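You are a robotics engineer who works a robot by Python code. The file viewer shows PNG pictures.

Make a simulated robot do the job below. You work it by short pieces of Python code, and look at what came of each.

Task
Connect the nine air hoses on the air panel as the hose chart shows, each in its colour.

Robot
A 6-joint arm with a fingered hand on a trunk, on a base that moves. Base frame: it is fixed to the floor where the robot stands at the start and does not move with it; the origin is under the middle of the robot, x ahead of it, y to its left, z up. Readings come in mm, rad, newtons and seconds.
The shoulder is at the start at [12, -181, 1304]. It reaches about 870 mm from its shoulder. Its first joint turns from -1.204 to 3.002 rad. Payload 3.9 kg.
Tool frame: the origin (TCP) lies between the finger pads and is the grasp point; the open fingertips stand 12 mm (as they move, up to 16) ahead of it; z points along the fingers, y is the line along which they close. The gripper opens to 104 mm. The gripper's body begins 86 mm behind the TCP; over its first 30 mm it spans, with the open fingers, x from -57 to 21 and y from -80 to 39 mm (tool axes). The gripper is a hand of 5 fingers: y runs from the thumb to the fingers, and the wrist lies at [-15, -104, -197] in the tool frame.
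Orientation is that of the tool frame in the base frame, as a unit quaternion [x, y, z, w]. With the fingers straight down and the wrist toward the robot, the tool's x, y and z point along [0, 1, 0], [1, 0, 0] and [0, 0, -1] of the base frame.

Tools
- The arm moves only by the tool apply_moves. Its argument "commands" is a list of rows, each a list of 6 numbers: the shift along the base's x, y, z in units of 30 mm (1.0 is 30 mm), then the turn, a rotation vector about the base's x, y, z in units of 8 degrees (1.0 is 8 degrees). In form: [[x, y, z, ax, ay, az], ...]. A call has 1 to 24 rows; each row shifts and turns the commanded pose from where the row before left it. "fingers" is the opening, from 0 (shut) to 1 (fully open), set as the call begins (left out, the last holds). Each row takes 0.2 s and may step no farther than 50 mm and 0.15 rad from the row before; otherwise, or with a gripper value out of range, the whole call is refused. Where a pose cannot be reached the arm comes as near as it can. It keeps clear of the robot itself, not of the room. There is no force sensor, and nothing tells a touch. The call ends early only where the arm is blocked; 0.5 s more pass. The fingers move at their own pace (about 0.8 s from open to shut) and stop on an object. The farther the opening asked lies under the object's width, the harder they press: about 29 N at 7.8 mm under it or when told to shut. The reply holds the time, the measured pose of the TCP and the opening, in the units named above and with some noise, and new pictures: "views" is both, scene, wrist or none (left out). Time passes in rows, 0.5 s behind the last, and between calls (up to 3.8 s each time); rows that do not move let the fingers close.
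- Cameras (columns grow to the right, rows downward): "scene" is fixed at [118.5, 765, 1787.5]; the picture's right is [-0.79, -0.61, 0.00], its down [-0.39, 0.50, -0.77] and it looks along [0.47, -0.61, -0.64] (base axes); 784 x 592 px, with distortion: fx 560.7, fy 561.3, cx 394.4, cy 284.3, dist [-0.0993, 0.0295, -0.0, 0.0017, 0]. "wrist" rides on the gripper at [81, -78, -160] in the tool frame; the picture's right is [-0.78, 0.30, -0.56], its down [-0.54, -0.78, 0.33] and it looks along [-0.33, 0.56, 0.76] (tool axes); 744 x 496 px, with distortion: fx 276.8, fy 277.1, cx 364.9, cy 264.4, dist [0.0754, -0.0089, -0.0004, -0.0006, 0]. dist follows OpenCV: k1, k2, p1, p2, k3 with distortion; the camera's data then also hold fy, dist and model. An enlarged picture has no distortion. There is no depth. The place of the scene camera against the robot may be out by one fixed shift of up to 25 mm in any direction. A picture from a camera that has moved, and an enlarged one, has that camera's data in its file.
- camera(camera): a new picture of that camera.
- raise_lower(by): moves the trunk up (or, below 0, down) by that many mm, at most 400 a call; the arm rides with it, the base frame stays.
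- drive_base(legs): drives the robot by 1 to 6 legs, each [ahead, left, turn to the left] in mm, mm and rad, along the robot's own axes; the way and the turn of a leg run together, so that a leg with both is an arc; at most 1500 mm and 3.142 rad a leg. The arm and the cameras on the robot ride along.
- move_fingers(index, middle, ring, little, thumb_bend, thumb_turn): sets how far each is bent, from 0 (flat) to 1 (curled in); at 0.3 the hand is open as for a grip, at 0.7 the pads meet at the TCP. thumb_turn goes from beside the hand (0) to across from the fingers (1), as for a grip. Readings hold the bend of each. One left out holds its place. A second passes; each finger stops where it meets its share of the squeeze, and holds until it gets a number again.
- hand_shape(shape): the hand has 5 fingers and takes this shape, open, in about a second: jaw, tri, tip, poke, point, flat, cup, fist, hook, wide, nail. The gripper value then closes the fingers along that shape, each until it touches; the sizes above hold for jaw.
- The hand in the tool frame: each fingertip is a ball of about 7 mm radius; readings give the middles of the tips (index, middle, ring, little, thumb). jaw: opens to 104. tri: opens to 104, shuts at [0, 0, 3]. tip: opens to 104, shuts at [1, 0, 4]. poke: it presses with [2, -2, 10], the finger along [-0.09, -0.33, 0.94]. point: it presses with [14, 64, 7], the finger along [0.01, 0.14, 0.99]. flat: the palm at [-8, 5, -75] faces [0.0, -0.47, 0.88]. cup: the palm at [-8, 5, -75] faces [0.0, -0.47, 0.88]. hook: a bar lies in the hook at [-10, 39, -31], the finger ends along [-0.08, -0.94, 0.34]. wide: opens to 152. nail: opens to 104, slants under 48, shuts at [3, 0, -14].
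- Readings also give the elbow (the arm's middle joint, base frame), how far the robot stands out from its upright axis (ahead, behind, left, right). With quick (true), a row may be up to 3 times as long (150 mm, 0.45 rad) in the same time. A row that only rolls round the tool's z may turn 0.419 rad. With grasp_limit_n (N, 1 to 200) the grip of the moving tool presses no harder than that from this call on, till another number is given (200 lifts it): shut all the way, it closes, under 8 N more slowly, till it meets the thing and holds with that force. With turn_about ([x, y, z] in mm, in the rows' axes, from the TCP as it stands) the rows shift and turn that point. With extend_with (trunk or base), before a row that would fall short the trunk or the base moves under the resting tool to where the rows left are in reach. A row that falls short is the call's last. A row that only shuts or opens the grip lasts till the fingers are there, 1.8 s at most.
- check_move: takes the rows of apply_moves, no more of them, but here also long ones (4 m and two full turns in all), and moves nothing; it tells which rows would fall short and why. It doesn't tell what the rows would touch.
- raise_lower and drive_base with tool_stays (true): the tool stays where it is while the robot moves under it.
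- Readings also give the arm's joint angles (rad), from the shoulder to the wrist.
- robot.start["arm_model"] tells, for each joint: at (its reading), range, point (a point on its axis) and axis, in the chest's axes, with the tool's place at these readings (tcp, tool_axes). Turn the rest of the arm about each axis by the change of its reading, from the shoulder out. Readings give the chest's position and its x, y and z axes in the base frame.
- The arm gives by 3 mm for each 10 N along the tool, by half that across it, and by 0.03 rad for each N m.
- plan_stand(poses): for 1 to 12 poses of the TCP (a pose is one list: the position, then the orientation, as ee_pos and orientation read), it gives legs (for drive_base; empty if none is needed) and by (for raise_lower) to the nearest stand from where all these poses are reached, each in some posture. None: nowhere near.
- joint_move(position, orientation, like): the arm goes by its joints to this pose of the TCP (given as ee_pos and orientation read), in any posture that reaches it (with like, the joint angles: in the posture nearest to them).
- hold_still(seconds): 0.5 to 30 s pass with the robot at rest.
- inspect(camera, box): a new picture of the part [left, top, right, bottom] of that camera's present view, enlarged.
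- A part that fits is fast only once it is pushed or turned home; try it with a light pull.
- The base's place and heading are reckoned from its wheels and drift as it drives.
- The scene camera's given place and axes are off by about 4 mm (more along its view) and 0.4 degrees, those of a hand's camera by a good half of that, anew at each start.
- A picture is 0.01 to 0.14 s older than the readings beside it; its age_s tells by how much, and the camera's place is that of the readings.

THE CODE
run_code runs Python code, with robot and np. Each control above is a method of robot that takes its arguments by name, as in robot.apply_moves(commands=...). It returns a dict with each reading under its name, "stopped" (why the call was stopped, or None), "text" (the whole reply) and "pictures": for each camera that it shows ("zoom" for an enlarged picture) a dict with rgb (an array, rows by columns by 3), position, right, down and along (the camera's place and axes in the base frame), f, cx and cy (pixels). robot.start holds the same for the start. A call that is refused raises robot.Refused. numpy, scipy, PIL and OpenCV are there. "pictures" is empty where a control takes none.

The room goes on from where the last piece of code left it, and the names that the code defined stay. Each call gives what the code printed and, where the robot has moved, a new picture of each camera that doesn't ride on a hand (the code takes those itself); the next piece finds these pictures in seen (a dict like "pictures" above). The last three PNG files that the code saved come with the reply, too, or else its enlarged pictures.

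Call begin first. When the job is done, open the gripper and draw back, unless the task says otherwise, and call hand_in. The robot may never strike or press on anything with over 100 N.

Request:
begin()

```text
The code runs in /workdir/runs/start0.
time_s: 0.0
ee_pos: [357.4, -665.7, 1289.2]
orientation: [0.707, 0.707, 0.001, 0.0]
width: 103.7
shape: jaw
bend: [0.3, 0.3, 0.3, 0.3, 0.3, 0.97]
fingertips: [[5.6, 57.9, 2.7], [-10.9, 59.7, 4.6], [-28.0, 59.1, 0.4], [-42.7, 56.4, -19.5], [0.5, -58.9, 1.6]]
joint angles: [0.808, 1.466, 0.0, 1.321, 1.428, -1.695, -0.251]
elbow: [58.9, -510.4, 1299.0]
trunk travel left (down, up): [-406.0, 51.0]
robot x, y, heading: [0.5, 1.4, -0.0]
stands out: [433.0, 284.0, 284.0, 728.0]
chest position: [-28.0, -5.9, 1302.5]
chest axes: [[1.0, 0.0, -0.0079], [0.0, 1.0, 0.0048], [0.0079, -0.0048, 1.0]]
at 0 s; pictures: scene
```

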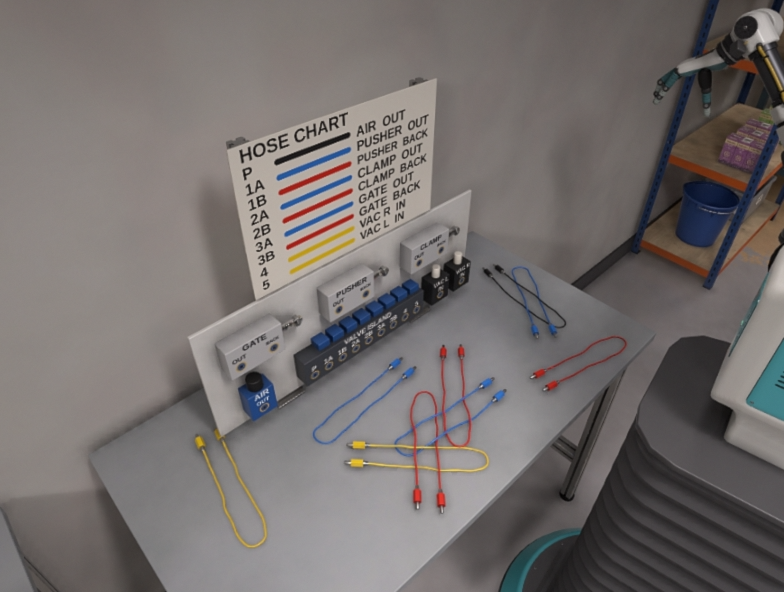

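```python
import json
from PIL import Image
def show(d):
    for k,v in d.items():
        if k=='pictures':
            for c,p in v.items(): print(c,{a:(b if a!='rgb' else b.shape) for a,b in p.items()})
        else: print(k,':',v)
show(robot.start)
r=robot.inspect(camera='scene',box=[210,70,450,310]); Image.fromarray(r['pictures']['zoom']['rgb']).save('a.png')
show(r)
r=robot.inspect(camera='scene',box=[180,250,400,450]); Image.fromarray(r['pictures']['zoom']['rgb']).save('b.png')
r=robot.inspect(camera='scene',box=[310,190,490,350]); Image.fromarray(r['pictures']['zoom']['rgb']).save('c.png')
```

```text
stopped : None
text : time_s: 0.0
ee_pos: [357.4, -665.7, 1289.2]
orientation: [0.707, 0.707, 0.001, 0.0]
width: 103.7
shape: jaw
bend: [0.3, 0.3, 0.3, 0.3, 0.3, 0.97]
fingertips: [[5.6, 57.9, 2.7], [-10.9, 59.7, 4.6], [-28.0, 59.1, 0.4], [-42.7, 56.4, -19.5], [0.5, -58.9, 1.6]]
joint angles: [0.808, 1.466, 0.0, 1.321, 1.428, -1.695, -0.251]
elbow: [58.9, -510.4, 1299.0]
trunk travel left (down, up): [-406.0, 51.0]
robot x, y, heading: [0.5, 1.4, -0.0]
stands out: [433.0, 284.0, 284.0, 728.0]
chest position: [-28.0, -5.9, 1302.5]
chest axes: [[1.0, 0.0, -0.0079], [0.0, 1.0, 0.0048], [0.0079, -0.0048, 1.0]]
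time_s : 0.0
ee_pos : [357.4, -665.7, 1289.2]
orientation : [0.707, 0.707, 0.001, 0.0]
width : 103.7
shape : jaw
bend : [0.3, 0.3, 0.3, 0.3, 0.3, 0.97]
fingertips : [[5.6, 57.9, 2.7], [-10.9, 59.7, 4.6], [-28.0, 59.1, 0.4], [-42.7, 56.4, -19.5], [0.5, -58.9, 1.6]]
joint angles : [0.808, 1.466, 0.0, 1.321, 1.428, -1.695, -0.251]
elbow : [58.9, -510.4, 1299.0]
trunk travel left (down, up) : [-406.0, 51.0]
robot x, y, heading : [0.5, 1.4, -0.0]
stands out : [433.0, 284.0, 284.0, 728.0]
chest position : [-28.0, -5.9, 1302.5]
chest axes : [[1.0, 0.0, -0.0079], [0.0, 1.0, 0.0048], [0.0079, -0.0048, 1.0]]
scene {'position': array([ 118.5,  765. , 1787.5]), 'right': array([-0.7886, -0.6149,  0.    ]), 'down': array([-0.3913,  0.5018, -0.7714]), 'along': array([ 0.4744, -0.6083, -0.6364]), 'f': 560.7, 'cx': 394.4, 'cy': 284.3, 'fy': 561.3, 'dist': array([-0.0993,  0.0295, -0.    ,  0.0017,  0.    ]), 'model': 'radial', 'age_s': 0.075, 'rgb': (592, 784, 3)}
wrist {'position': array([ 279.2, -584.4, 1449.4]), 'right': array([ 0.2971, -0.7768,  0.5552]), 'down': array([-0.7776, -0.5343, -0.3315]), 'along': array([ 0.5542, -0.3333, -0.7628]), 'f': 276.8, 'cx': 364.9, 'cy': 264.4, 'fy': 277.1, 'dist': array([ 0.0754, -0.0089, -0.0004, -0.0006,  0.    ]), 'model': 'radial', 'age_s': 0.042, 'rgb': (496, 744, 3)}
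arm_model : {'at': [0.80861, 1.4659, 0.0, 1.32191, 1.4282, -1.69506, -0.2522], 'range': [[-1.15192, 2.96706], [-0.40143, 2.56563], [0.0, 0.0], [0.03491, 2.51327], [-2.86234, 2.86234], [-2.00713, 2.00713], [-3.00197, 3.00197]], 'point': [[39.9, -105.4, 1.6], [39.9, -175.1, 1.9], [47.5, -273.9, -4.8], [85.6, -504.2, 1.2], [149.4, -556.5, 60.3], [278.9, -666.2, 192.5], [312.4, -666.6, 148.8]], 'axis': [[0.0, -1.0, 0.0048], [-0.6905, -0.0034, -0.7234], [0.0, 0.0, 0.0], [-0.7194, -0.1014, 0.6872], [0.6878, -0.2418, 0.6844], [-0.1981, -0.9696, -0.1435], [0.6077, -0.0066, -0.7941]], 'slides': [False, False, False, False, False, False, False], 'tcp': [384.8, -652.8, -4.1], 'tool_axes': [[-0.0001, 1.0, -0.0084], [1.0, 0.0002, 0.0074], [0.0074, -0.0084, -0.9999]]}
stopped : None
text : 2.41 times; it has an f, cx and cy of its own
2.41 times; it has an f, cx and cy of its own : 
zoom {'position': array([ 118.5,  765. , 1787.5]), 'right': array([-0.7886, -0.6149,  0.    ]), 'down': array([-0.3913,  0.5018, -0.7714]), 'along': array([ 0.4744, -0.6083, -0.6364]), 'f': 1349.3, 'cx': 552.2, 'cy': 528.5, 'age_s': 0.075, 'rgb': (591, 784, 3)}
at 0 s; pictures: a.png, b.png, c.png
```

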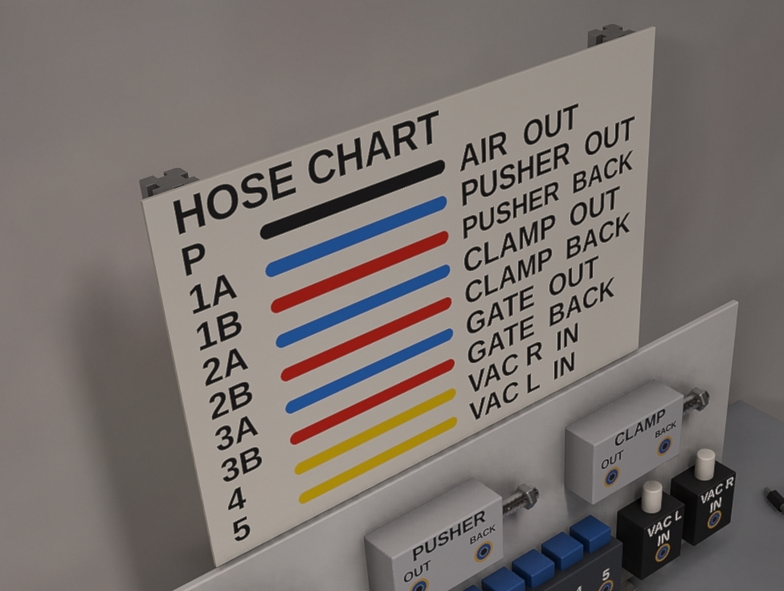

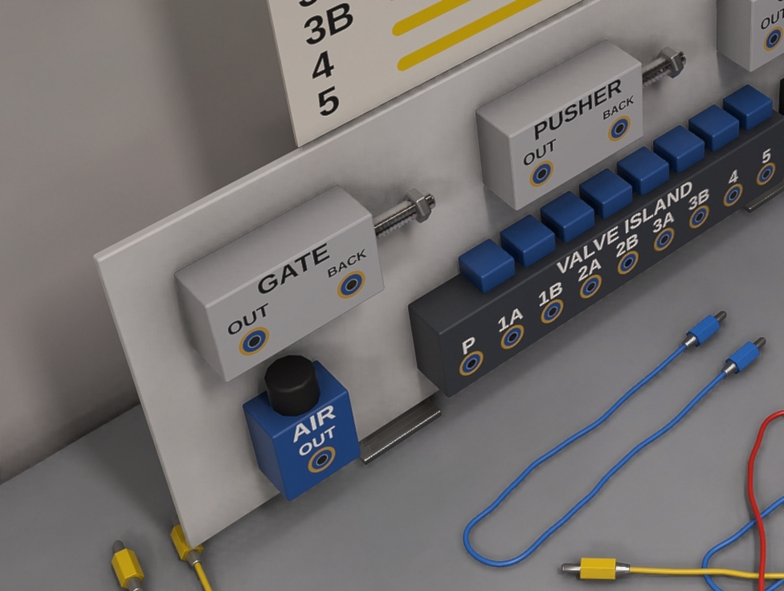

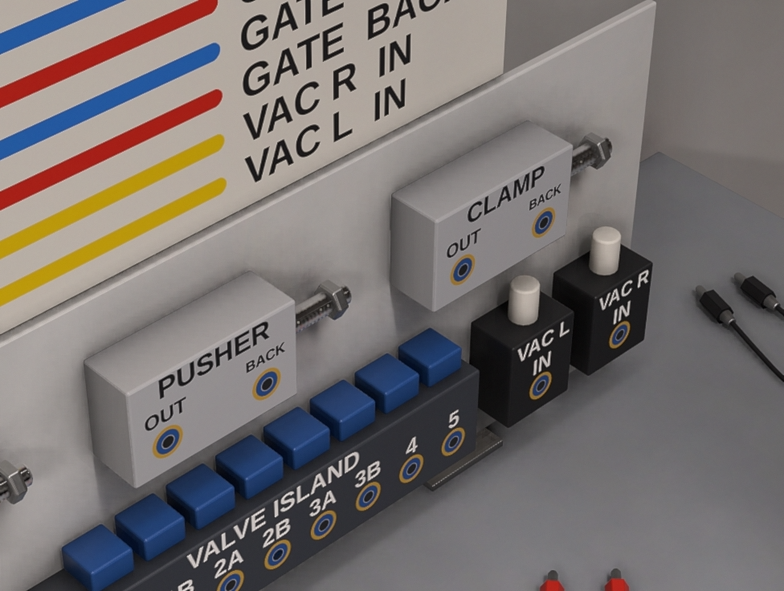

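```python
r=robot.inspect(camera='scene',box=[300,330,530,530]); Image.fromarray(r['pictures']['zoom']['rgb']).save('a.png')
r=robot.inspect(camera='scene',box=[460,240,660,410]); Image.fromarray(r['pictures']['zoom']['rgb']).save('b.png')
r=robot.camera(camera='wrist'); Image.fromarray(r['pictures']['wrist']['rgb']).save('c.png')
```

```text
at 0 s; pictures: a.png, b.png, c.png
```

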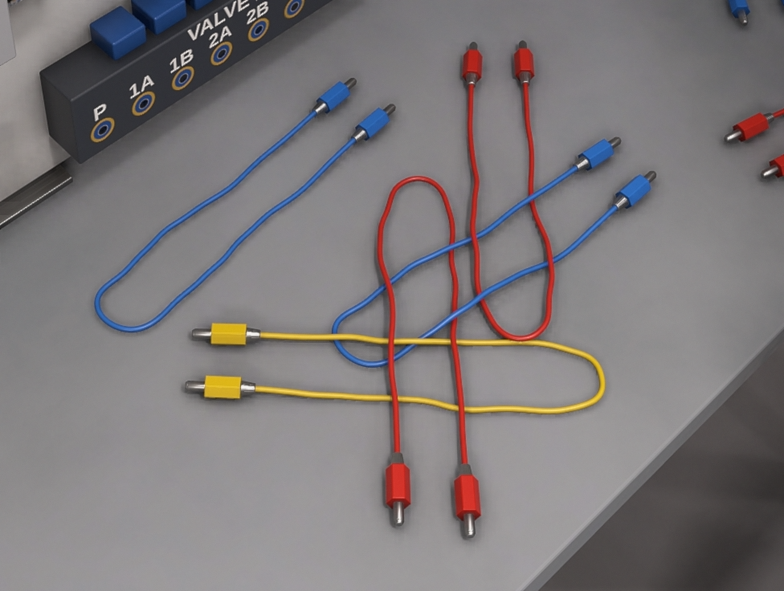

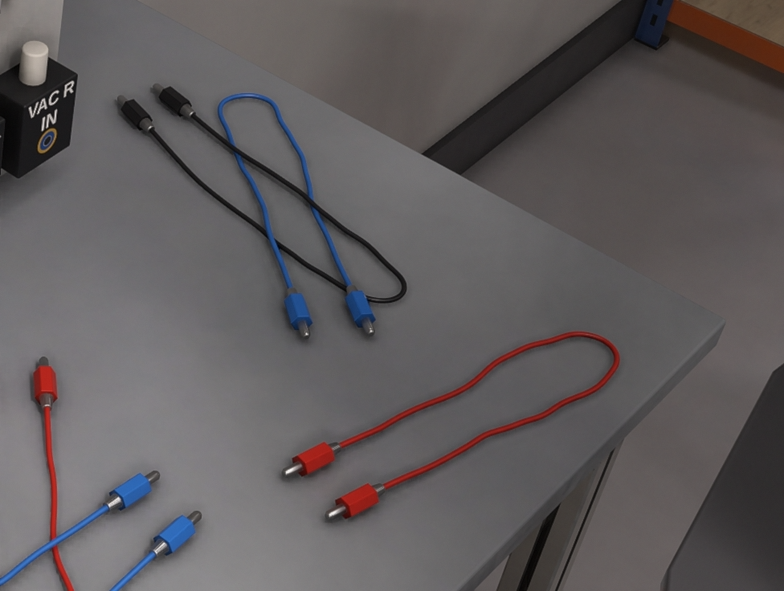

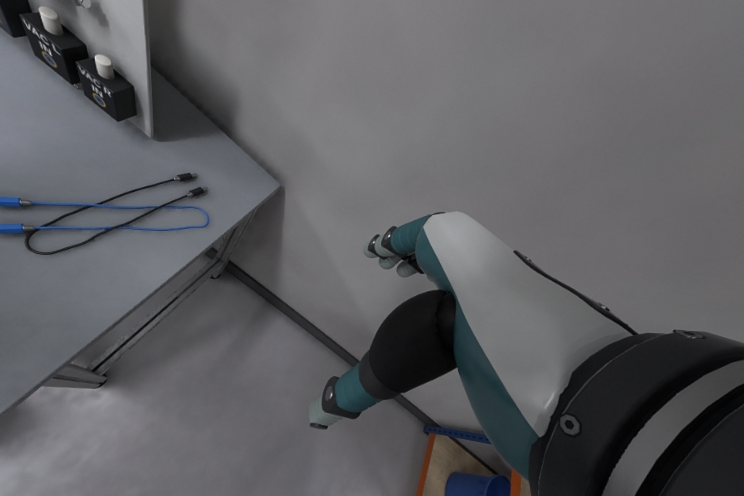

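```python
import cv2, time
from scipy.spatial.transform import Rotation as Rot
from scipy.optimize import least_squares
np.set_printoptions(precision=3,suppress=True,linewidth=160)
def Kof(p): return np.array([[p['f'],0,p['cx']],[0,p.get('fy',p['f']),p['cy']],[0,0,1.]])
def Dof(p): return np.array(p.get('dist',np.zeros(5)),float)
def Rof(p):
    M=np.stack([p['right'],p['down'],p['along']],1)
    U,_,V=np.linalg.svd(M); return U@V
def ray(p,u,v):
    x=cv2.undistortPointsIter(np.array([[[u,v]]],float),Kof(p),Dof(p),None,None,(3,100,1e-9))[0,0]
    d=Rof(p)@np.array([x[0],x[1],1]); return np.array(p['position'],float),d/np.linalg.norm(d)
def proj(p,X):
    X=np.atleast_2d(np.array(X,float)); c=(X-p['position'])@Rof(p)
    uv=cv2.projectPoints(c,np.zeros(3),np.zeros(3),Kof(p),Dof(p))[0][:,0]
    return uv if len(uv)>1 else uv[0]
def onz(p,u,v,z):
    o,d=ray(p,u,v); return o+d*(z-o[2])/d[2]
def onplane(p,u,v,P0,n):
    o,d=ray(p,u,v); return o+d*np.dot(np.array(P0)-o,n)/np.dot(d,n)
def tri(obs):
    A=np.zeros((3,3));b=np.zeros(3);rs=[ray(*o) for o in obs]
    for o,d in rs:
        M=np.eye(3)-np.outer(d,d);A+=M;b+=M@o
    X=np.linalg.solve(A,b)
    return X,np.array([np.linalg.norm(np.cross(X-o,d)) for o,d in rs])
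S0=robot.start['pictures']['scene']; W0=r['pictures']['wrist']
print(tri([(S0,470,231),(W0,283,186)]))
print('vacR',tri([(S0,460,277),(W0,99,100)]))
print('vacL',tri([(S0,440.5,292),(W0,49,58)]))
print('black',tri([(S0,487.5,272),(W0,185,177)]),tri([(S0,499,268.5),(W0,198,191)]))
print('blue',tri([(S0,535,330),(W0,9,202)]),tri([(S0,552,329.5),(W0,10,228)]))
```

```text
(array([ 835.173, -550.161,  782.1  ]), array([5.521, 5.521]))
vacR (array([ 672.996, -231.169,  874.32 ]), array([8.455, 8.455]))
vacL (array([ 682.894, -151.665,  875.192]), array([4.679, 4.679]))
black (array([ 672.678, -380.587,  801.554]), array([4.99, 4.99])) (array([ 657.644, -416.909,  801.116]), array([2.808, 2.808]))
blue (array([ 457.806, -251.686,  801.951]), array([3.51, 3.51])) (array([ 423.725, -280.294,  801.64 ]), array([4.088, 4.088]))
at 0 s; pictures: none, as the robot has not moved
```

```python
for n,(u,v) in dict(t1=(91,457),t2=(470,231),t3=(656,336),t4=(400,590),pl=(222,432),pr=(465,252)).items(): print(n,onz(S0,u,v,790))
pl=dict(y1a=(200,441),y1b=(219,435),y2a=(357,445),y2b=(355,463),b1a=(396,362),b1b=(409,371),b2a=(486,383),b2b=(500,395),r1a=(443,352),r1b=(461,351),r2a=(417,497),r2b=(441,500),r3a=(539,374),r3b=(551,386),b3a=(535,330),b3b=(552,329),ka=(487,272),kb=(499,268))
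for n,(u,v) in pl.items(): print(n,onz(S0,u,v,800))
for n,(u,v) in dict(P=(314.5,374),p5=(417,310),air=(264,406),gO=(241,367),gB=(275,347),pO=(340,309),pB=(367,293),cO=(419,262),cB=(442,249),vl=(440,292),vr=(460,277)).items(): print(n,onplane(S0,u,v,[680,0,0],[1,0,0]))
print(robot.start['arm_model'])
```

```text
t1 [1014.714  650.648  790.   ]
t2 [ 836.265 -544.694  790.   ]
t3 [ 206.352 -436.256  790.   ]
t4 [349.395 454.156 790.   ]
pl [848.125 431.943 790.   ]
pr [ 788.38  -439.522  790.   ]
y1a [859.226 479.662 800.   ]
y1b [839.761 444.295 800.   ]
y2a [594.951 280.079 800.   ]
y2b [570.162 315.094 800.   ]
b1a [673.612  47.042 800.   ]
b1b [632.284  50.778 800.   ]
b2a [470.95  -28.021 800.   ]
b2b [427.758 -16.957 800.   ]
r1a [603.907 -48.528 800.   ]
r1b [571.264 -78.049 800.   ]
r2a [427.541 298.775 800.   ]
r2b [387.623 275.831 800.   ]
r3a [ 386.458 -127.2    800.   ]
r3b [ 347.698 -111.106  800.   ]
b3a [ 462.194 -254.558  800.   ]
b3b [ 429.317 -284.493  800.   ]
ka [ 680.424 -384.565  800.   ]
kb [ 662.632 -422.026  800.   ]
P [680.    294.418 973.64 ]
p5 [680.    -41.724 899.359]
air [680.    419.136 999.791]
gO [ 680.     443.226 1122.464]
gB [ 680.     371.574 1110.209]
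pO [ 680.     211.204 1082.302]
pB [ 680.     133.033 1069.278]
cO [ 680.     -43.043 1040.53 ]
cB [ 680.    -134.594 1023.497]
vl [ 680.    -138.526  890.212]
vr [ 680.    -231.223  879.061]
{'at': [0.80861, 1.4659, 0.0, 1.32191, 1.4282, -1.69506, -0.2522], 'range': [[-1.15192, 2.96706], [-0.40143, 2.56563], [0.0, 0.0], [0.03491, 2.51327], [-2.86234, 2.86234], [-2.00713, 2.00713], [-3.00197, 3.00197]], 'point': [[39.9, -105.4, 1.6], [39.9, -175.1, 1.9], [47.5, -273.9, -4.8], [85.6, -504.2, 1.2], [149.4, -556.5, 60.3], [278.9, -666.2, 192.5], [312.4, -666.6, 148.8]], 'axis': [[0.0, -1.0, 0.0048], [-0.6905, -0.0034, -0.7234], [0.0, 0.0, 0.0], [-0.7194, -0.1014, 0.6872], [0.6878, -0.2418, 0.6844], [-0.1981, -0.9696, -0.1435], [0.6077, -0.0066, -0.7941]], 'slides': [False, False, False, False, False, False, False], 'tcp': [384.8, -652.8, -4.1], 'tool_axes': [[-0.0001, 1.0, -0.0084], [1.0, 0.0002, 0.0074], [0.0074, -0.0084, -0.9999]]}
at 0 s; pictures: none, as the robot has not moved
```

```python
ST={'r':robot.start}
def upd(r):
    if 'ee_pos' in r: ST['r']=r
    if r.get('stopped'): print('STOPPED:',r['stopped'])
    return r
def pose():
    r=ST['r']; return np.array(r['ee_pos'],float),Rot.from_quat(r['orientation']).as_matrix()
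def rows_to(p0,R0,p1,R1,step=40,ang=0.12,nmin=1):
    d=np.array(p1,float)-p0; rv=Rot.from_matrix(R1@R0.T).as_rotvec()
    n=int(max(nmin,np.ceil(np.linalg.norm(d)/step),np.ceil(np.linalg.norm(rv)/ang)))
    return [list(map(float,np.r_[d/n/30,np.degrees(rv)/n/8]))]*n
def run_rows(rows,**kw):
    r=None
    for i in range(0,len(rows),24):
        r=upd(robot.apply_moves(commands=rows[i:i+24],**kw))
        if r.get('stopped'): break
    return r
def goto(p1,R1=None,step=40,ang=0.12,**kw):
    p0,R0=pose()
    if R1 is None: R1=R0
    return run_rows(rows_to(p0,R0,p1,R1,step,ang),**kw)
def save(p,name): Image.fromarray(p['rgb']).save(name)
def cam(c='wrist',name=None):
    p=robot.camera(camera=c)['pictures'][c]
    if name: save(p,name)
    return p
def zoom(c,box,name=None):
    p=robot.inspect(camera=c,box=[float(b) for b in box])['pictures']['zoom']
    if name: save(p,name)
    return p
p0,R0=pose()
print(robot.check_move(commands=rows_to(p0,R0,[400,-100,1150],R0))['text'])
```

```text
would fall short: row 1, 2, 3, 4, 5, 6, 7, 8, 9, 10, 11, 12, 13, 14, 15 (row 1: the arm can't take that pose from this posture; short by 35.0 mm and 0.0 rad; no clear posture reaches the last pose from here; it does with the base 0.0 mm ahead and 200.0 to the left; it does with the tool turned by [0.524, 0.0, 0.0] rad about the base axes; with extend_with the robot looks for a place from which the rows are in reach)
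fingertips at the last pose, as now bent (base frame): [[456.0, -91.0, 1147.0], [457.0, -108.0, 1146.0], [457.0, -125.0, 1150.0], [455.0, -140.0, 1169.0], [339.0, -97.0, 1148.0]]
at 0 s; pictures: scene
```

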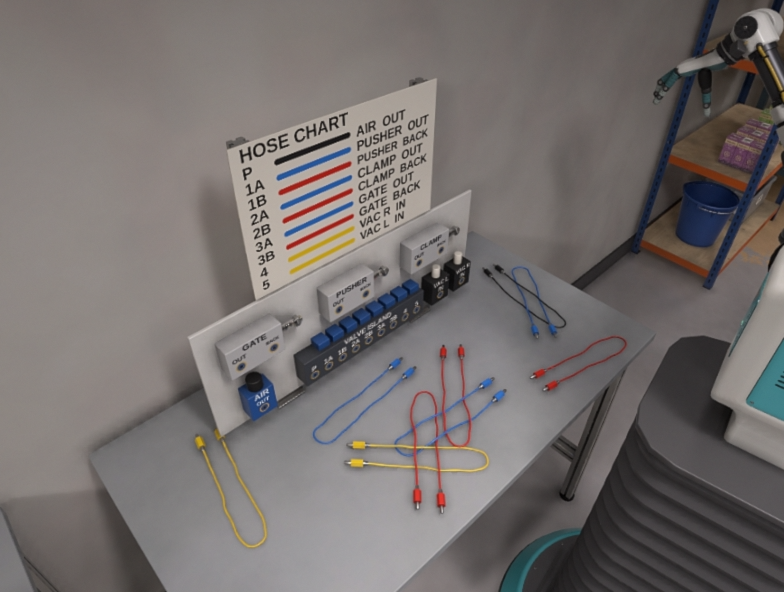

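```python
AM=robot.start['arm_model']
AT=np.array(AM['at']);RNG=np.array(AM['range']);PT=np.array(AM['point']);AX=np.array(AM['axis'])
for i in range(7):
    if i!=2: AX[i]/=np.linalg.norm(AX[i])
TCP0=np.array(AM['tcp']);RT0=np.array(AM['tool_axes']).T
U,_,V=np.linalg.svd(RT0);RT0=U@V
JI=[0,1,3,4,5,6]
def rod(a,t):
    K=np.array([[0,-a[2],a[1]],[a[2],0,-a[0]],[-a[1],a[0],0]]);return np.eye(3)+np.sin(t)*K+(1-np.cos(t))*K@K
def fkc(q,full=False):
    R=np.eye(3);t=np.zeros(3);ax=[];pt=[]
    for i in JI:
        ax.append(R@AX[i]);pt.append(R@PT[i]+t)
        Ri=rod(AX[i],q[i]-AT[i]); t=R@(PT[i]-Ri@PT[i])+t; R=R@Ri
    p=R@TCP0+t;Rr=R@RT0
    return (p,Rr,np.array(ax),np.array(pt)) if full else (p,Rr)
def chest(r=None):
    r=r or ST['r']; return np.array(r['chest position'],float),np.array(r['chest axes'],float).T
def fk(q,ch=None):
    c,C=ch or chest(); p,R=fkc(q); return c+C@p,C@R
def ik(p,R,q0,ch=None,it=60):
    c,C=ch or chest(); pc=C.T@(np.array(p,float)-c);Rc=C.T@R;q=np.array(q0,float).copy()
    for k in range(it):
        pp,RR,ax,pt=fkc(q,True)
        e=np.r_[(pc-pp)/300,Rot.from_matrix(Rc@RR.T).as_rotvec()]
        if np.linalg.norm(e)<2e-4: return q,True
        J=np.vstack([np.cross(ax,pp-pt).T/300,ax.T])
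        dq=J.T@np.linalg.solve(J@J.T+1e-3*np.eye(6),e)
        m=np.abs(dq).max()
        if m>0.5:dq*=0.5/m
        q[JI]+=dq;q=np.clip(q,RNG[:,0],RNG[:,1])
    return q,False
def ikall(p,R,ch=None,n=14):
    out=[];rs=np.random.RandomState(1)
    for k in range(n):
        q0=RNG[:,0]+rs.rand(7)*(RNG[:,1]-RNG[:,0]);q0[0]=rs.uniform(0,1.2);q0[1]=rs.uniform(0,1);q0[3]=1.2
        q,ok=ik(p,R,q0,ch)
        if ok and not any(np.abs(q-o).max()<0.05 for o in out): out.append(q)
    return out
def qnow(): return np.array(ST['r']['joint angles'],float)
print(fk(qnow()),pose())
def Rxz(x,z):
    z=np.array(z,float);z/=np.linalg.norm(z);x=np.array(x,float);x=x-z*(x@z);x/=np.linalg.norm(x);return np.stack([x,np.cross(z,x),z],1)
for p,R in [([480,-300,1080],Rxz([0,1,0],[0,0,-1])),([480,-300,1080],Rxz([1,0,0],[0,0,-1])),([600,-300,900],Rxz([1,0,1],[1,0,-1])),([680,-300,880],Rxz([1,0,1],[1,0,-1])),([680,-300,1030],Rxz([1,0,1],[1,0,-1]))]:
    print(p,ikall(p,R))
print(np.linalg.norm(PT[3]-PT[1]),np.linalg.norm(PT[5]-PT[3]))
```

```text
(array([ 356.642, -658.891, 1291.943]), array([[ 0.002,  1.   , -0.001],
       [ 1.   , -0.002, -0.002],
       [-0.002, -0.001, -1.   ]])) (array([ 357.4, -665.7, 1289.2]), array([[-0.   ,  1.   ,  0.001],
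       [ 1.   , -0.   ,  0.001],
       [ 0.001,  0.001, -1.   ]]))
[480, -300, 1080] [array([ 0.457,  0.381,  0.   ,  2.121,  0.393, -1.885,  0.206]), array([-0.572,  2.27 ,  0.   ,  2.164,  0.643, -0.447,  1.706])]
[480, -300, 1080] []
[600, -300, 900] [array([ 0.337, -0.064,  0.   ,  1.286, -0.864, -1.015,  2.088]), array([ 0.319,  0.172,  0.   ,  1.571,  2.611,  1.198, -1.271])]
[680, -300, 880] [array([ 0.627, -0.036,  0.   ,  0.743, -0.982, -0.86 ,  2.337]), array([ 0.596,  0.121,  0.   ,  1.09 ,  2.506,  1.01 , -1.169])]
[680, -300, 1030] [array([ 0.68 , -0.067,  0.   ,  1.181, -0.78 , -1.193,  1.911]), array([ 0.661,  0.16 ,  0.   ,  1.451,  2.643,  1.36 , -1.433])]
332.2586191508055 316.5510701292921
at 0 s; pictures: none, as the robot has not moved
```

```python
def quat(R): return [float(a) for a in Rot.from_matrix(R).as_quat()]
def jm(p,R,like=None):
    kw={} if like is None else dict(like=[float(a) for a in like])
    return upd(robot.joint_move(position=[float(a) for a in p],orientation=quat(R),**kw))
p0,R0=pose()
rows=rows_to(p0,R0,[430,-620,1150],R0)+rows_to(np.array([430,-620,1150]),R0,[480,-330,1060],R0)
print(robot.check_move(commands=rows)['text'])
print(ikall([480,-330,1060],R0))
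```

```text
would fall short: row 1, 2, 3, 4, 5, 6, 7, 8, 9, 10, 11, 12, 13 (row 1: the arm can't take that pose from this posture; short by 22.0 mm and 0.0 rad; another posture of the arm reaches the last pose; with extend_with the robot looks for a place from which the rows are in reach)
fingertips at the last pose, as now bent (base frame): [[536.0, -322.0, 1058.0], [537.0, -339.0, 1057.0], [537.0, -356.0, 1061.0], [535.0, -371.0, 1080.0], [419.0, -328.0, 1059.0]]
[array([ 0.373,  0.533,  0.   ,  2.092,  0.519, -1.742,  0.261]), array([-0.604,  2.165,  0.   ,  2.112,  0.638, -0.44 ,  1.599])]
at 0 s; pictures: scene
```

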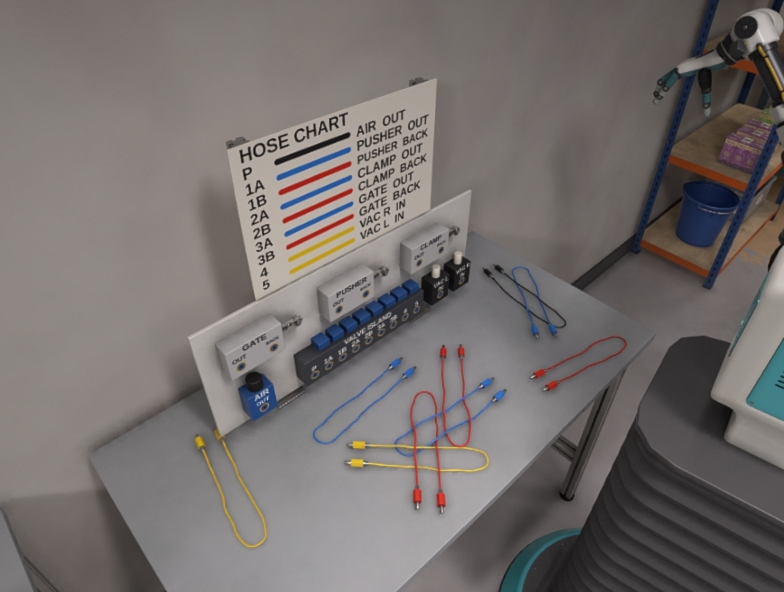

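```python
sol=ikall([470,-380,1080],R0);print(sol)
r=jm([470,-380,1080],R0,like=sol[0]);print(r['text'])
W1=cam('wrist','a.png')
```

```text
[array([ 0.306,  0.854,  0.   ,  2.084,  0.789, -1.576,  0.38 ]), array([-0.426,  1.956,  0.   ,  2.107,  0.971, -0.556,  1.11 ]), array([ 0.348,  1.101,  0.   ,  1.742, -2.081,  1.344, -2.985])]
time_s: 2.3
ee_pos: [468.9, -381.8, 1077.6]
orientation: [0.707, 0.707, -0.001, 0.0]
width: 103.4
shape: jaw
bend: [0.3, 0.3, 0.3, 0.3, 0.3, 0.97]
fingertips: [[5.6, 57.9, 2.7], [-10.9, 59.7, 4.6], [-28.0, 59.1, 0.4], [-42.7, 56.4, -19.5], [0.5, -58.9, 1.6]]
joint angles: [0.312, 0.833, 0.0, 2.093, 0.766, -1.6, 0.375]
elbow: [107.0, -426.2, 1101.1]
trunk travel left (down, up): [-406.0, 51.0]
robot x, y, heading: [0.5, 1.4, -0.0]
stands out: [546.0, 284.0, 284.0, 508.0]
chest position: [-27.3, -4.6, 1304.2]
chest axes: [[1.0, 0.0, -0.0085], [0.0, 1.0, 0.0035], [0.0085, -0.0035, 1.0]]
at 2 s; pictures: scene, a.png
```

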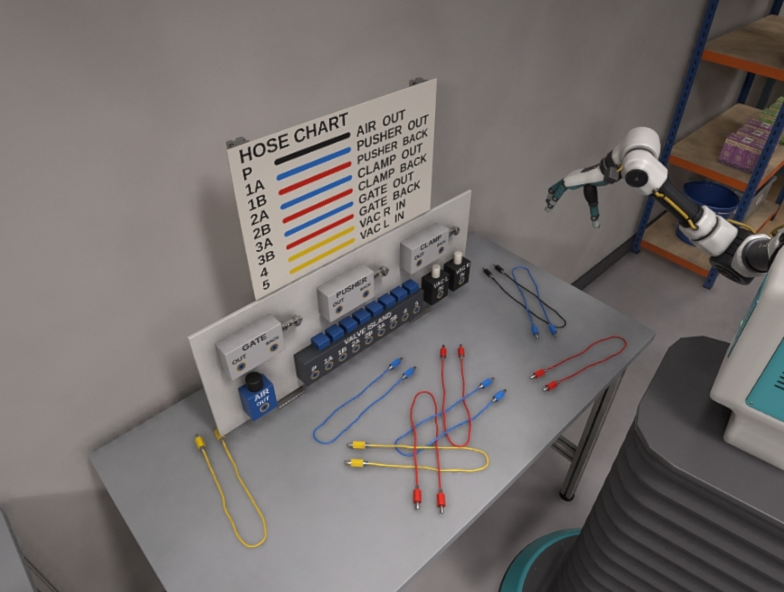

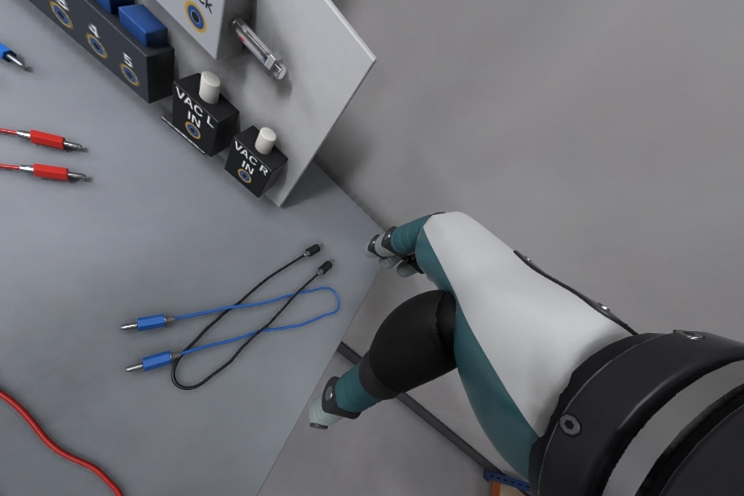

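```python
def fing(f,n=4,**kw): return upd(robot.apply_moves(commands=[[0]*6]*n,fingers=float(f),**kw))
def tile(ps,name,cols=2,scale=1.0):
    ims=[p['rgb'] if isinstance(p,dict) else p for p in ps]
    h=max(i.shape[0] for i in ims);w=max(i.shape[1] for i in ims);rows=(len(ims)+cols-1)//cols
    T=np.zeros((h*rows,w*cols,3),np.uint8)
    for k,i in enumerate(ims): T[(k//cols)*h:(k//cols)*h+i.shape[0],(k%cols)*w:(k%cols)*w+i.shape[1]]=i
    if scale!=1: T=cv2.resize(T,None,fx=scale,fy=scale,interpolation=cv2.INTER_AREA)
    Image.fromarray(T).save(name)
zs=[];ws=[]
for sh in ['tri','tip','nail']:
    r=upd(robot.hand_shape(shape=sh));print(sh,r['width'],r['bend'],r['fingertips'])
    for f in [0.4,0.15]:
        r=fing(f,3);print(' ',f,r['width'],r['bend'],r['fingertips'])
    zs.append(zoom('scene',[520,130,660,240]));ws.append(zoom('wrist',[260,200,560,400]))
tile(zs,'a.png',2,0.8);tile(ws,'b.png',2,0.8)
```

```text
tri 102.4 [0.31, 0.3, 0.93, 0.92, 0.3, 0.97] [[8.6, 58.2, 3.5], [-9.0, 58.7, 4.4], [-25.0, -6.7, -51.8], [-36.6, -8.7, -56.0], [0.5, -58.9, 1.6]]
  0.4 42.1 [0.54, 0.54, 0.95, 0.96, 0.53, 1.0] [[8.9, 29.2, 4.4], [-7.7, 27.5, 3.3], [-24.3, -7.2, -54.7], [-36.9, -8.9, -62.0], [-0.2, -28.9, 2.4]]
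  0.15 14.6 [0.64, 0.64, 0.95, 0.96, 0.65, 1.0] [[8.6, 15.1, 4.0], [-8.5, 15.0, 3.8], [-25.1, -7.0, -56.7], [-35.5, -7.1, -62.5], [0.2, -15.0, 3.0]]
tip 91.3 [0.3, 0.91, 0.95, 0.96, 0.35, 0.98] [[1.1, 59.8, 2.1], [-9.3, -3.3, -44.8], [-25.1, -7.0, -56.7], [-35.5, -7.1, -62.5], [0.2, -58.3, 2.2]]
  0.4 42.3 [0.54, 0.93, 0.95, 0.96, 0.53, 1.0] [[-0.1, 26.9, 3.5], [-9.0, -4.4, -47.4], [-24.5, -6.8, -55.8], [-37.5, -7.2, -61.7], [-0.4, -28.4, 3.0]]
  0.15 15.1 [0.64, 0.93, 0.95, 0.96, 0.65, 1.0] [[0.5, 15.2, 4.4], [-9.0, -4.4, -47.4], [-24.5, -6.8, -55.8], [-35.8, -8.3, -62.1], [-0.1, -14.4, 3.1]]
nail 102.9 [0.3, 0.93, 0.95, 0.96, 0.31, 0.97] [[-0.3, 57.5, 1.5], [-9.0, -4.4, -47.4], [-24.5, -6.8, -55.8], [-35.8, -8.3, -62.1], [0.8, -59.2, 2.2]]
  0.4 41.9 [0.64, 0.93, 0.95, 0.96, 0.41, 1.0] [[1.0, 28.3, -13.8], [-9.0, -4.4, -47.4], [-24.5, -6.8, -55.8], [-35.7, -8.3, -60.6], [1.8, -28.5, -15.4]]
  0.15 15.9 [0.73, 0.93, 0.95, 0.96, 0.5, 1.0] [[3.3, 15.2, -14.3], [-9.0, -4.4, -47.4], [-24.8, -7.2, -56.3], [-36.2, -7.5, -62.0], [2.8, -15.2, -15.4]]
at 16 s; pictures: scene, a.png, b.png
```

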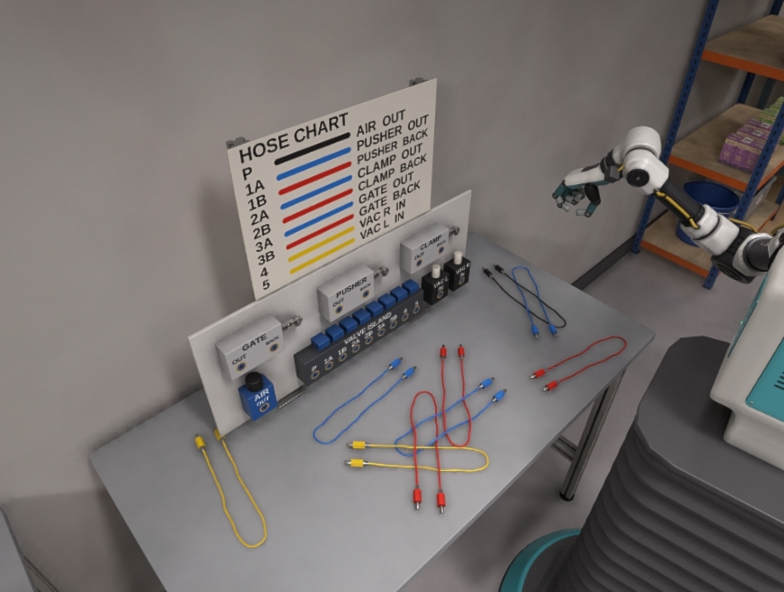

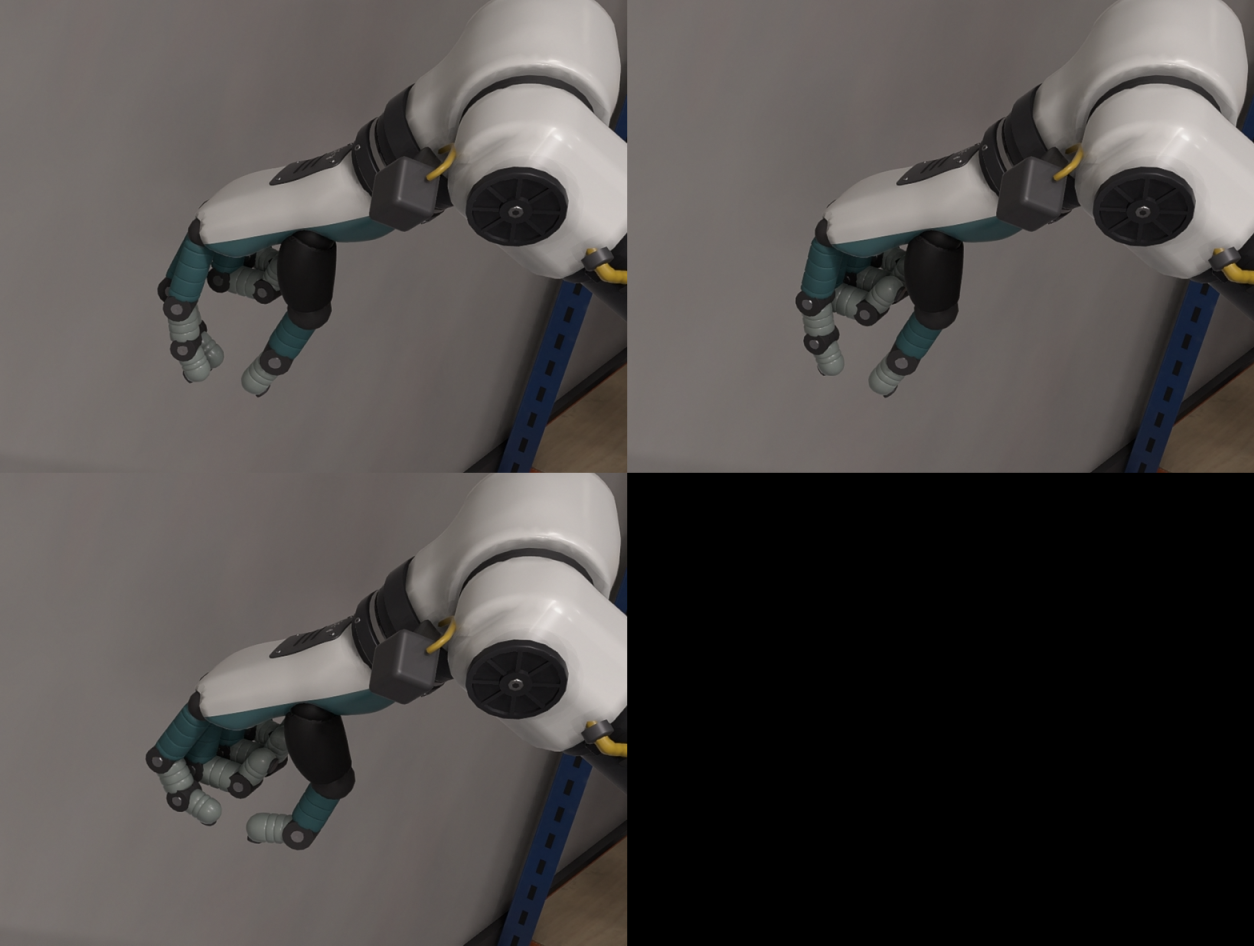

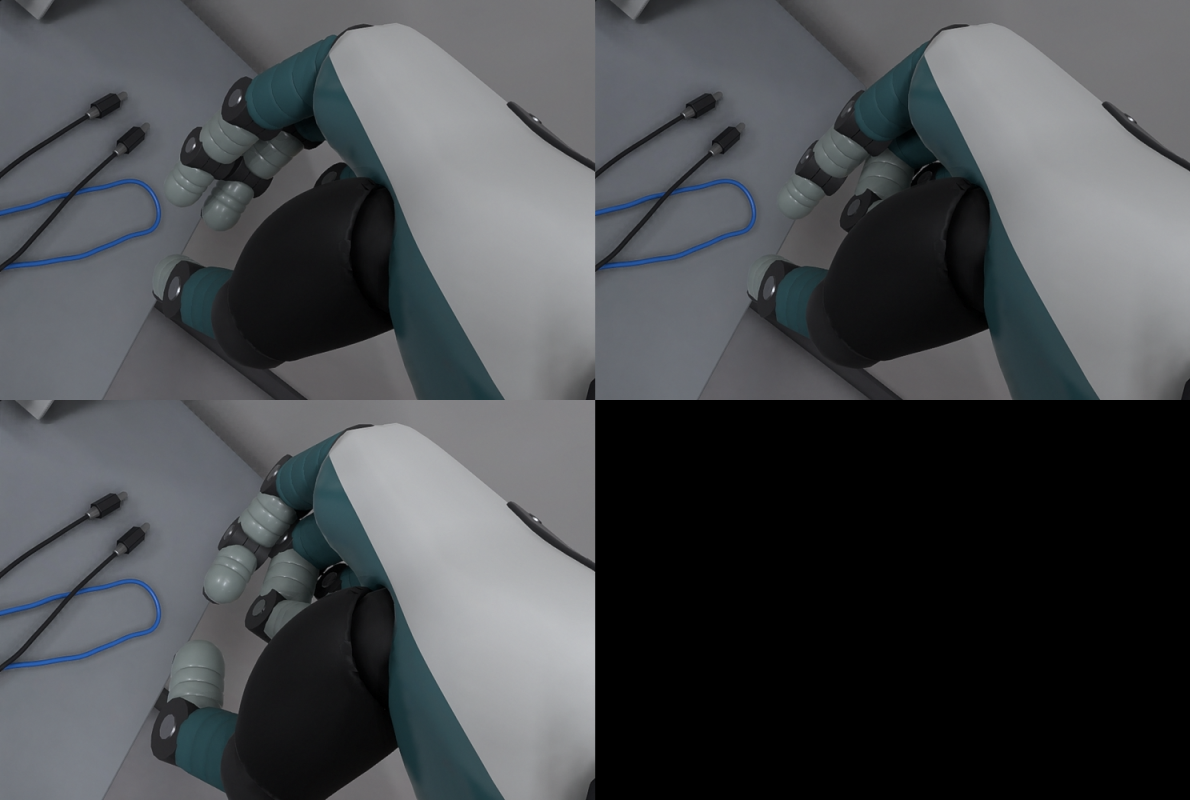

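```python
r=upd(robot.hand_shape(shape='tip'));r=fing(0.14,3)
P=np.array([500,-250,1080.]);d=P-S0['position'];d/=np.linalg.norm(d)
a=np.cross(d,[0,0,1]);a/=np.linalg.norm(a);b=np.cross(d,a)
for sg in [1,-1]:
  for ang in range(0,360,30):
    z=np.cos(np.radians(ang))*a+np.sin(np.radians(ang))*b;y=sg*d;R=np.stack([np.cross(y,z),y,z],1)
    s=ikall(P,R,n=8)
    if s: print(sg,ang,z,'wrist',P+R@[-15,-104,-197],s)
```

```text
1 120 [ 0.302  0.619 -0.725] wrist [ 396.352 -291.126 1273.432] [array([ 0.522,  0.667,  0.   ,  1.845, -2.417,  1.861, -1.437])]
1 150 [ 0.715  0.56  -0.419] wrist [ 319.076 -274.872 1208.444] [array([ 0.177,  0.216,  0.   ,  2.278,  0.145, -1.593,  1.982]), array([ 0.179,  0.86 ,  0.   ,  2.116, -2.502,  1.307, -0.873]), array([-0.777,  2.214,  0.   ,  2.236, -0.051, -0.72 , -2.187])]
1 180 [ 0.936  0.352 -0.   ] wrist [ 282.067 -230.107 1124.268] [array([-0.057, -0.061,  0.   ,  2.217, -0.261, -0.927,  2.219])]
1 210 [0.907 0.049 0.419] wrist [ 295.242 -168.827 1043.458] [array([-0.124, -0.099,  0.   ,  1.834, -1.401, -0.438, -2.679]), array([-0.141,  0.152,  0.   ,  2.197,  2.373,  0.701, -0.008])]
1 240 [ 0.635 -0.267  0.725] wrist [ 355.071 -107.451  987.667] [array([ 0.034, -0.128,  0.   ,  1.486, -2.093, -0.848, -1.706]), array([-0.001, -0.295,  0.   ,  1.882,  1.217,  0.668,  0.978])]
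1 270 [ 0.192 -0.512  0.837] wrist [445.522 -62.425 971.844] [array([ 0.342, -0.182,  0.   ,  1.021, -2.144, -1.401, -1.282]), array([ 0.308, -0.34 ,  0.   ,  1.401,  0.925,  1.24 ,  1.539])]
1 300 [-0.302 -0.619  0.725] wrist [ 542.359  -45.813 1000.229] [array([ 0.781, -0.196,  0.   ,  0.369, -1.857, -1.911, -0.765]), array([ 0.707, -0.279,  0.   ,  0.882,  1.093,  1.797,  1.929])]
-1 120 [ 0.302  0.619 -0.725] wrist [ 484.844 -452.719 1172.333] [array([ 0.606,  0.683,  0.   ,  1.412,  1.991, -1.725, -1.568]), array([ 0.654,  0.581,  0.   ,  0.973, -1.341,  1.843,  1.182])]
-1 150 [ 0.715  0.56  -0.419] wrist [ 399.4   -445.945 1116.542] [array([ 0.255,  0.67 ,  0.   ,  1.332, -0.942,  1.315,  0.82 ]), array([ 0.218,  0.902,  0.   ,  1.673,  2.347, -1.104, -2.073]), array([-1.1  ,  2.271,  0.   ,  1.71 ,  1.091,  1.324, -0.507])]
-1 180 [ 0.936  0.352 -0.   ] wrist [ 349.124 -408.514 1035.732] [array([ 0.025,  0.549,  0.   ,  1.479, -0.585,  1.033,  0.193]), array([ 0.009,  0.87 ,  0.   ,  1.671,  2.831, -0.868, -2.867])]
-1 210 [0.907 0.049 0.419] wrist [ 347.485 -350.455  951.556] [array([ 0.033,  0.294,  0.   ,  1.385, -0.335,  1.147, -0.424])]
-1 240 [ 0.635 -0.267  0.725] wrist [ 394.924 -287.326  886.568] [array([ 0.228,  0.094,  0.   ,  1.041, -0.181,  1.545, -0.895])]
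at 19 s; pictures: scene
```

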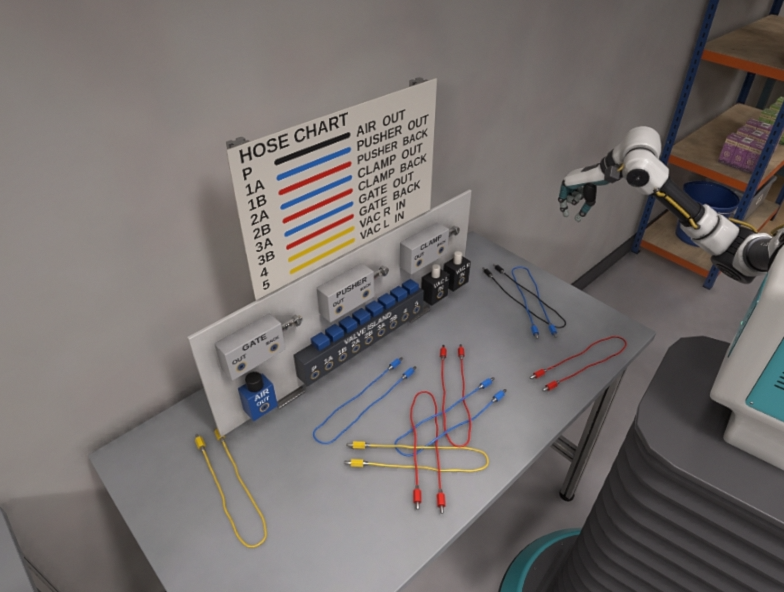

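```python
def jrows(p1,R1,q1,step=35,ang=0.12):
    p0,R0=pose();q0=qnow()
    f0=fk(q0);f1=fk(q1)
    dp0=p0-f0[0];dp1=np.array(p1,float)-f1[0]
    dr0=Rot.from_matrix(R0@f0[1].T).as_rotvec();dr1=Rot.from_matrix(R1@f1[1].T).as_rotvec()
    N=200;PS=[]
    for s in np.linspace(0,1,N+1):
        p,R=fk(q0+(q1-q0)*s);PS.append((p+dp0+(dp1-dp0)*s,Rot.from_rotvec(dr0+(dr1-dr0)*s).as_matrix()@R))
    out=[PS[0]];last=0
    for k in range(1,N+1):
        nx=PS[min(k+1,N)]
        if k==N or np.linalg.norm(nx[0]-out[-1][0])>step or Rot.from_matrix(nx[1]@out[-1][1].T).magnitude()>ang or np.abs(q1-q0).max()*(k+1-last)/N>0.2: out.append(PS[k]);last=k
    return poses_rows(out),out
def poses_rows(ps):
    return [list(map(float,np.r_[(b[0]-a[0])/30,np.degrees(Rot.from_matrix(b[1]@a[1].T).as_rotvec())/8])) for a,b in zip(ps[:-1],ps[1:])]
z=np.cos(np.pi)*a+np.sin(np.pi)*b;y=d;R=np.stack([np.cross(y,z),y,z],1)
P=np.array([520,-300,1080.])
q1,ok=ik(P,R,np.array([-0.057,-0.061,0,2.217,-0.261,-0.927,2.219]));print(q1,ok)
rows,ps=jrows(P,R,q1);print(len(rows));print(np.array([p for p,_ in ps]).round())
print(robot.check_move(commands=rows[:24])['text'])
```

```text
[-0.035  0.219  0.     2.135 -0.158 -0.902  2.429] True
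20
[[ 470. -380. 1081.]
 [ 478. -372. 1076.]
 [ 485. -364. 1072.]
 [ 491. -357. 1069.]
 [ 498. -349. 1066.]
 [ 504. -343. 1064.]
 [ 509. -336. 1062.]
 [ 514. -331. 1061.]
 [ 519. -326. 1061.]
 [ 523. -321. 1061.]
 [ 526. -317. 1061.]
 [ 529. -313. 1062.]
 [ 530. -310. 1063.]
 [ 532. -308. 1065.]
 [ 532. -306. 1067.]
 [ 532. -304. 1069.]
 [ 531. -303. 1071.]
 [ 529. -302. 1074.]
 [ 526. -301. 1076.]
 [ 522. -300. 1079.]
 [ 520. -300. 1080.]]
every row is in reach
fingertips at the last pose, as now bent (base frame): [[528.0, -310.0, 1073.0], [473.0, -309.0, 1074.0], [461.0, -301.0, 1062.0], [452.0, -296.0, 1053.0], [518.0, -287.0, 1088.0]]
at 19 s; pictures: scene
```

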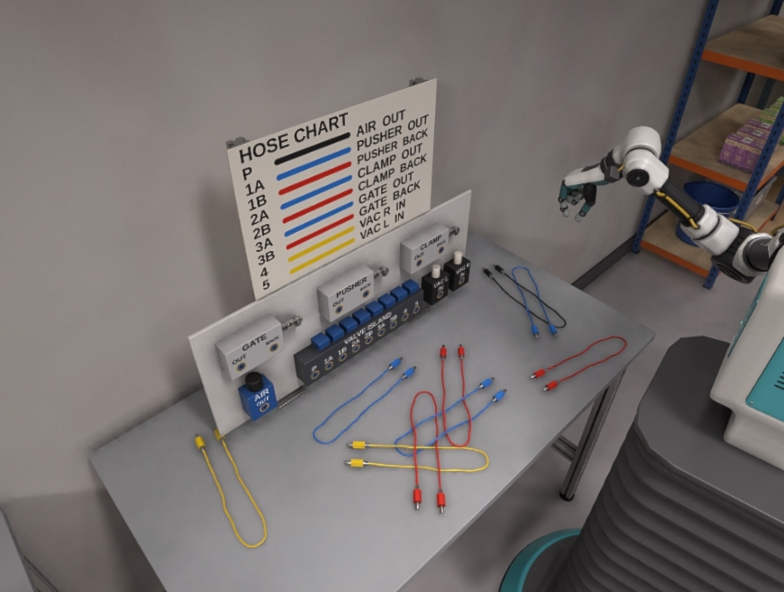

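```python
r=run_rows(rows);print(r['text'])
p,Rr=pose();c=proj(S0,p+Rr@[-10,0,-40])
Z=zoom('scene',[c[0]-55,c[1]-42,c[0]+55,c[1]+42])
im=Z['rgb'].copy()
for x in range(-60,41,20):
    for zz in range(-80,21,20):
        u=proj(Z,p+Rr@[x,0,zz]);cv2.circle(im,(int(u[0]),int(u[1])),2 if (x,zz)!=(0,0) else 4,(255,0,0),-1)
Image.fromarray(im).save('a.png')
W2=cam('wrist','b.png')
```

```text
time_s: 23.7
ee_pos: [519.6, -300.2, 1079.9]
orientation: [0.704, -0.076, 0.63, -0.318]
width: 16.0
shape: tip
bend: [0.64, 0.93, 0.95, 0.96, 0.64, 1.0]
fingertips: [[0.7, 13.9, 3.3], [-9.0, -4.4, -47.4], [-25.1, -7.0, -55.4], [-37.0, -8.0, -61.6], [-0.2, -15.2, 2.9]]
joint angles: [-0.026, 0.195, 0.0, 2.145, -0.166, -0.92, 2.4]
elbow: [30.2, -245.2, 978.5]
joints allow a turn about the tool's z of: [0.698, -0.524]
trunk travel left (down, up): [-406.0, 51.0]
robot x, y, heading: [0.5, 1.4, -0.0]
stands out: [539.0, 284.0, 284.0, 370.0]
chest position: [-28.2, -2.7, 1303.0]
chest axes: [[1.0, 0.0, -0.0081], [0.0, 1.0, 0.0023], [0.0081, -0.0023, 1.0]]
at 24 s; pictures: scene, a.png, b.png
```

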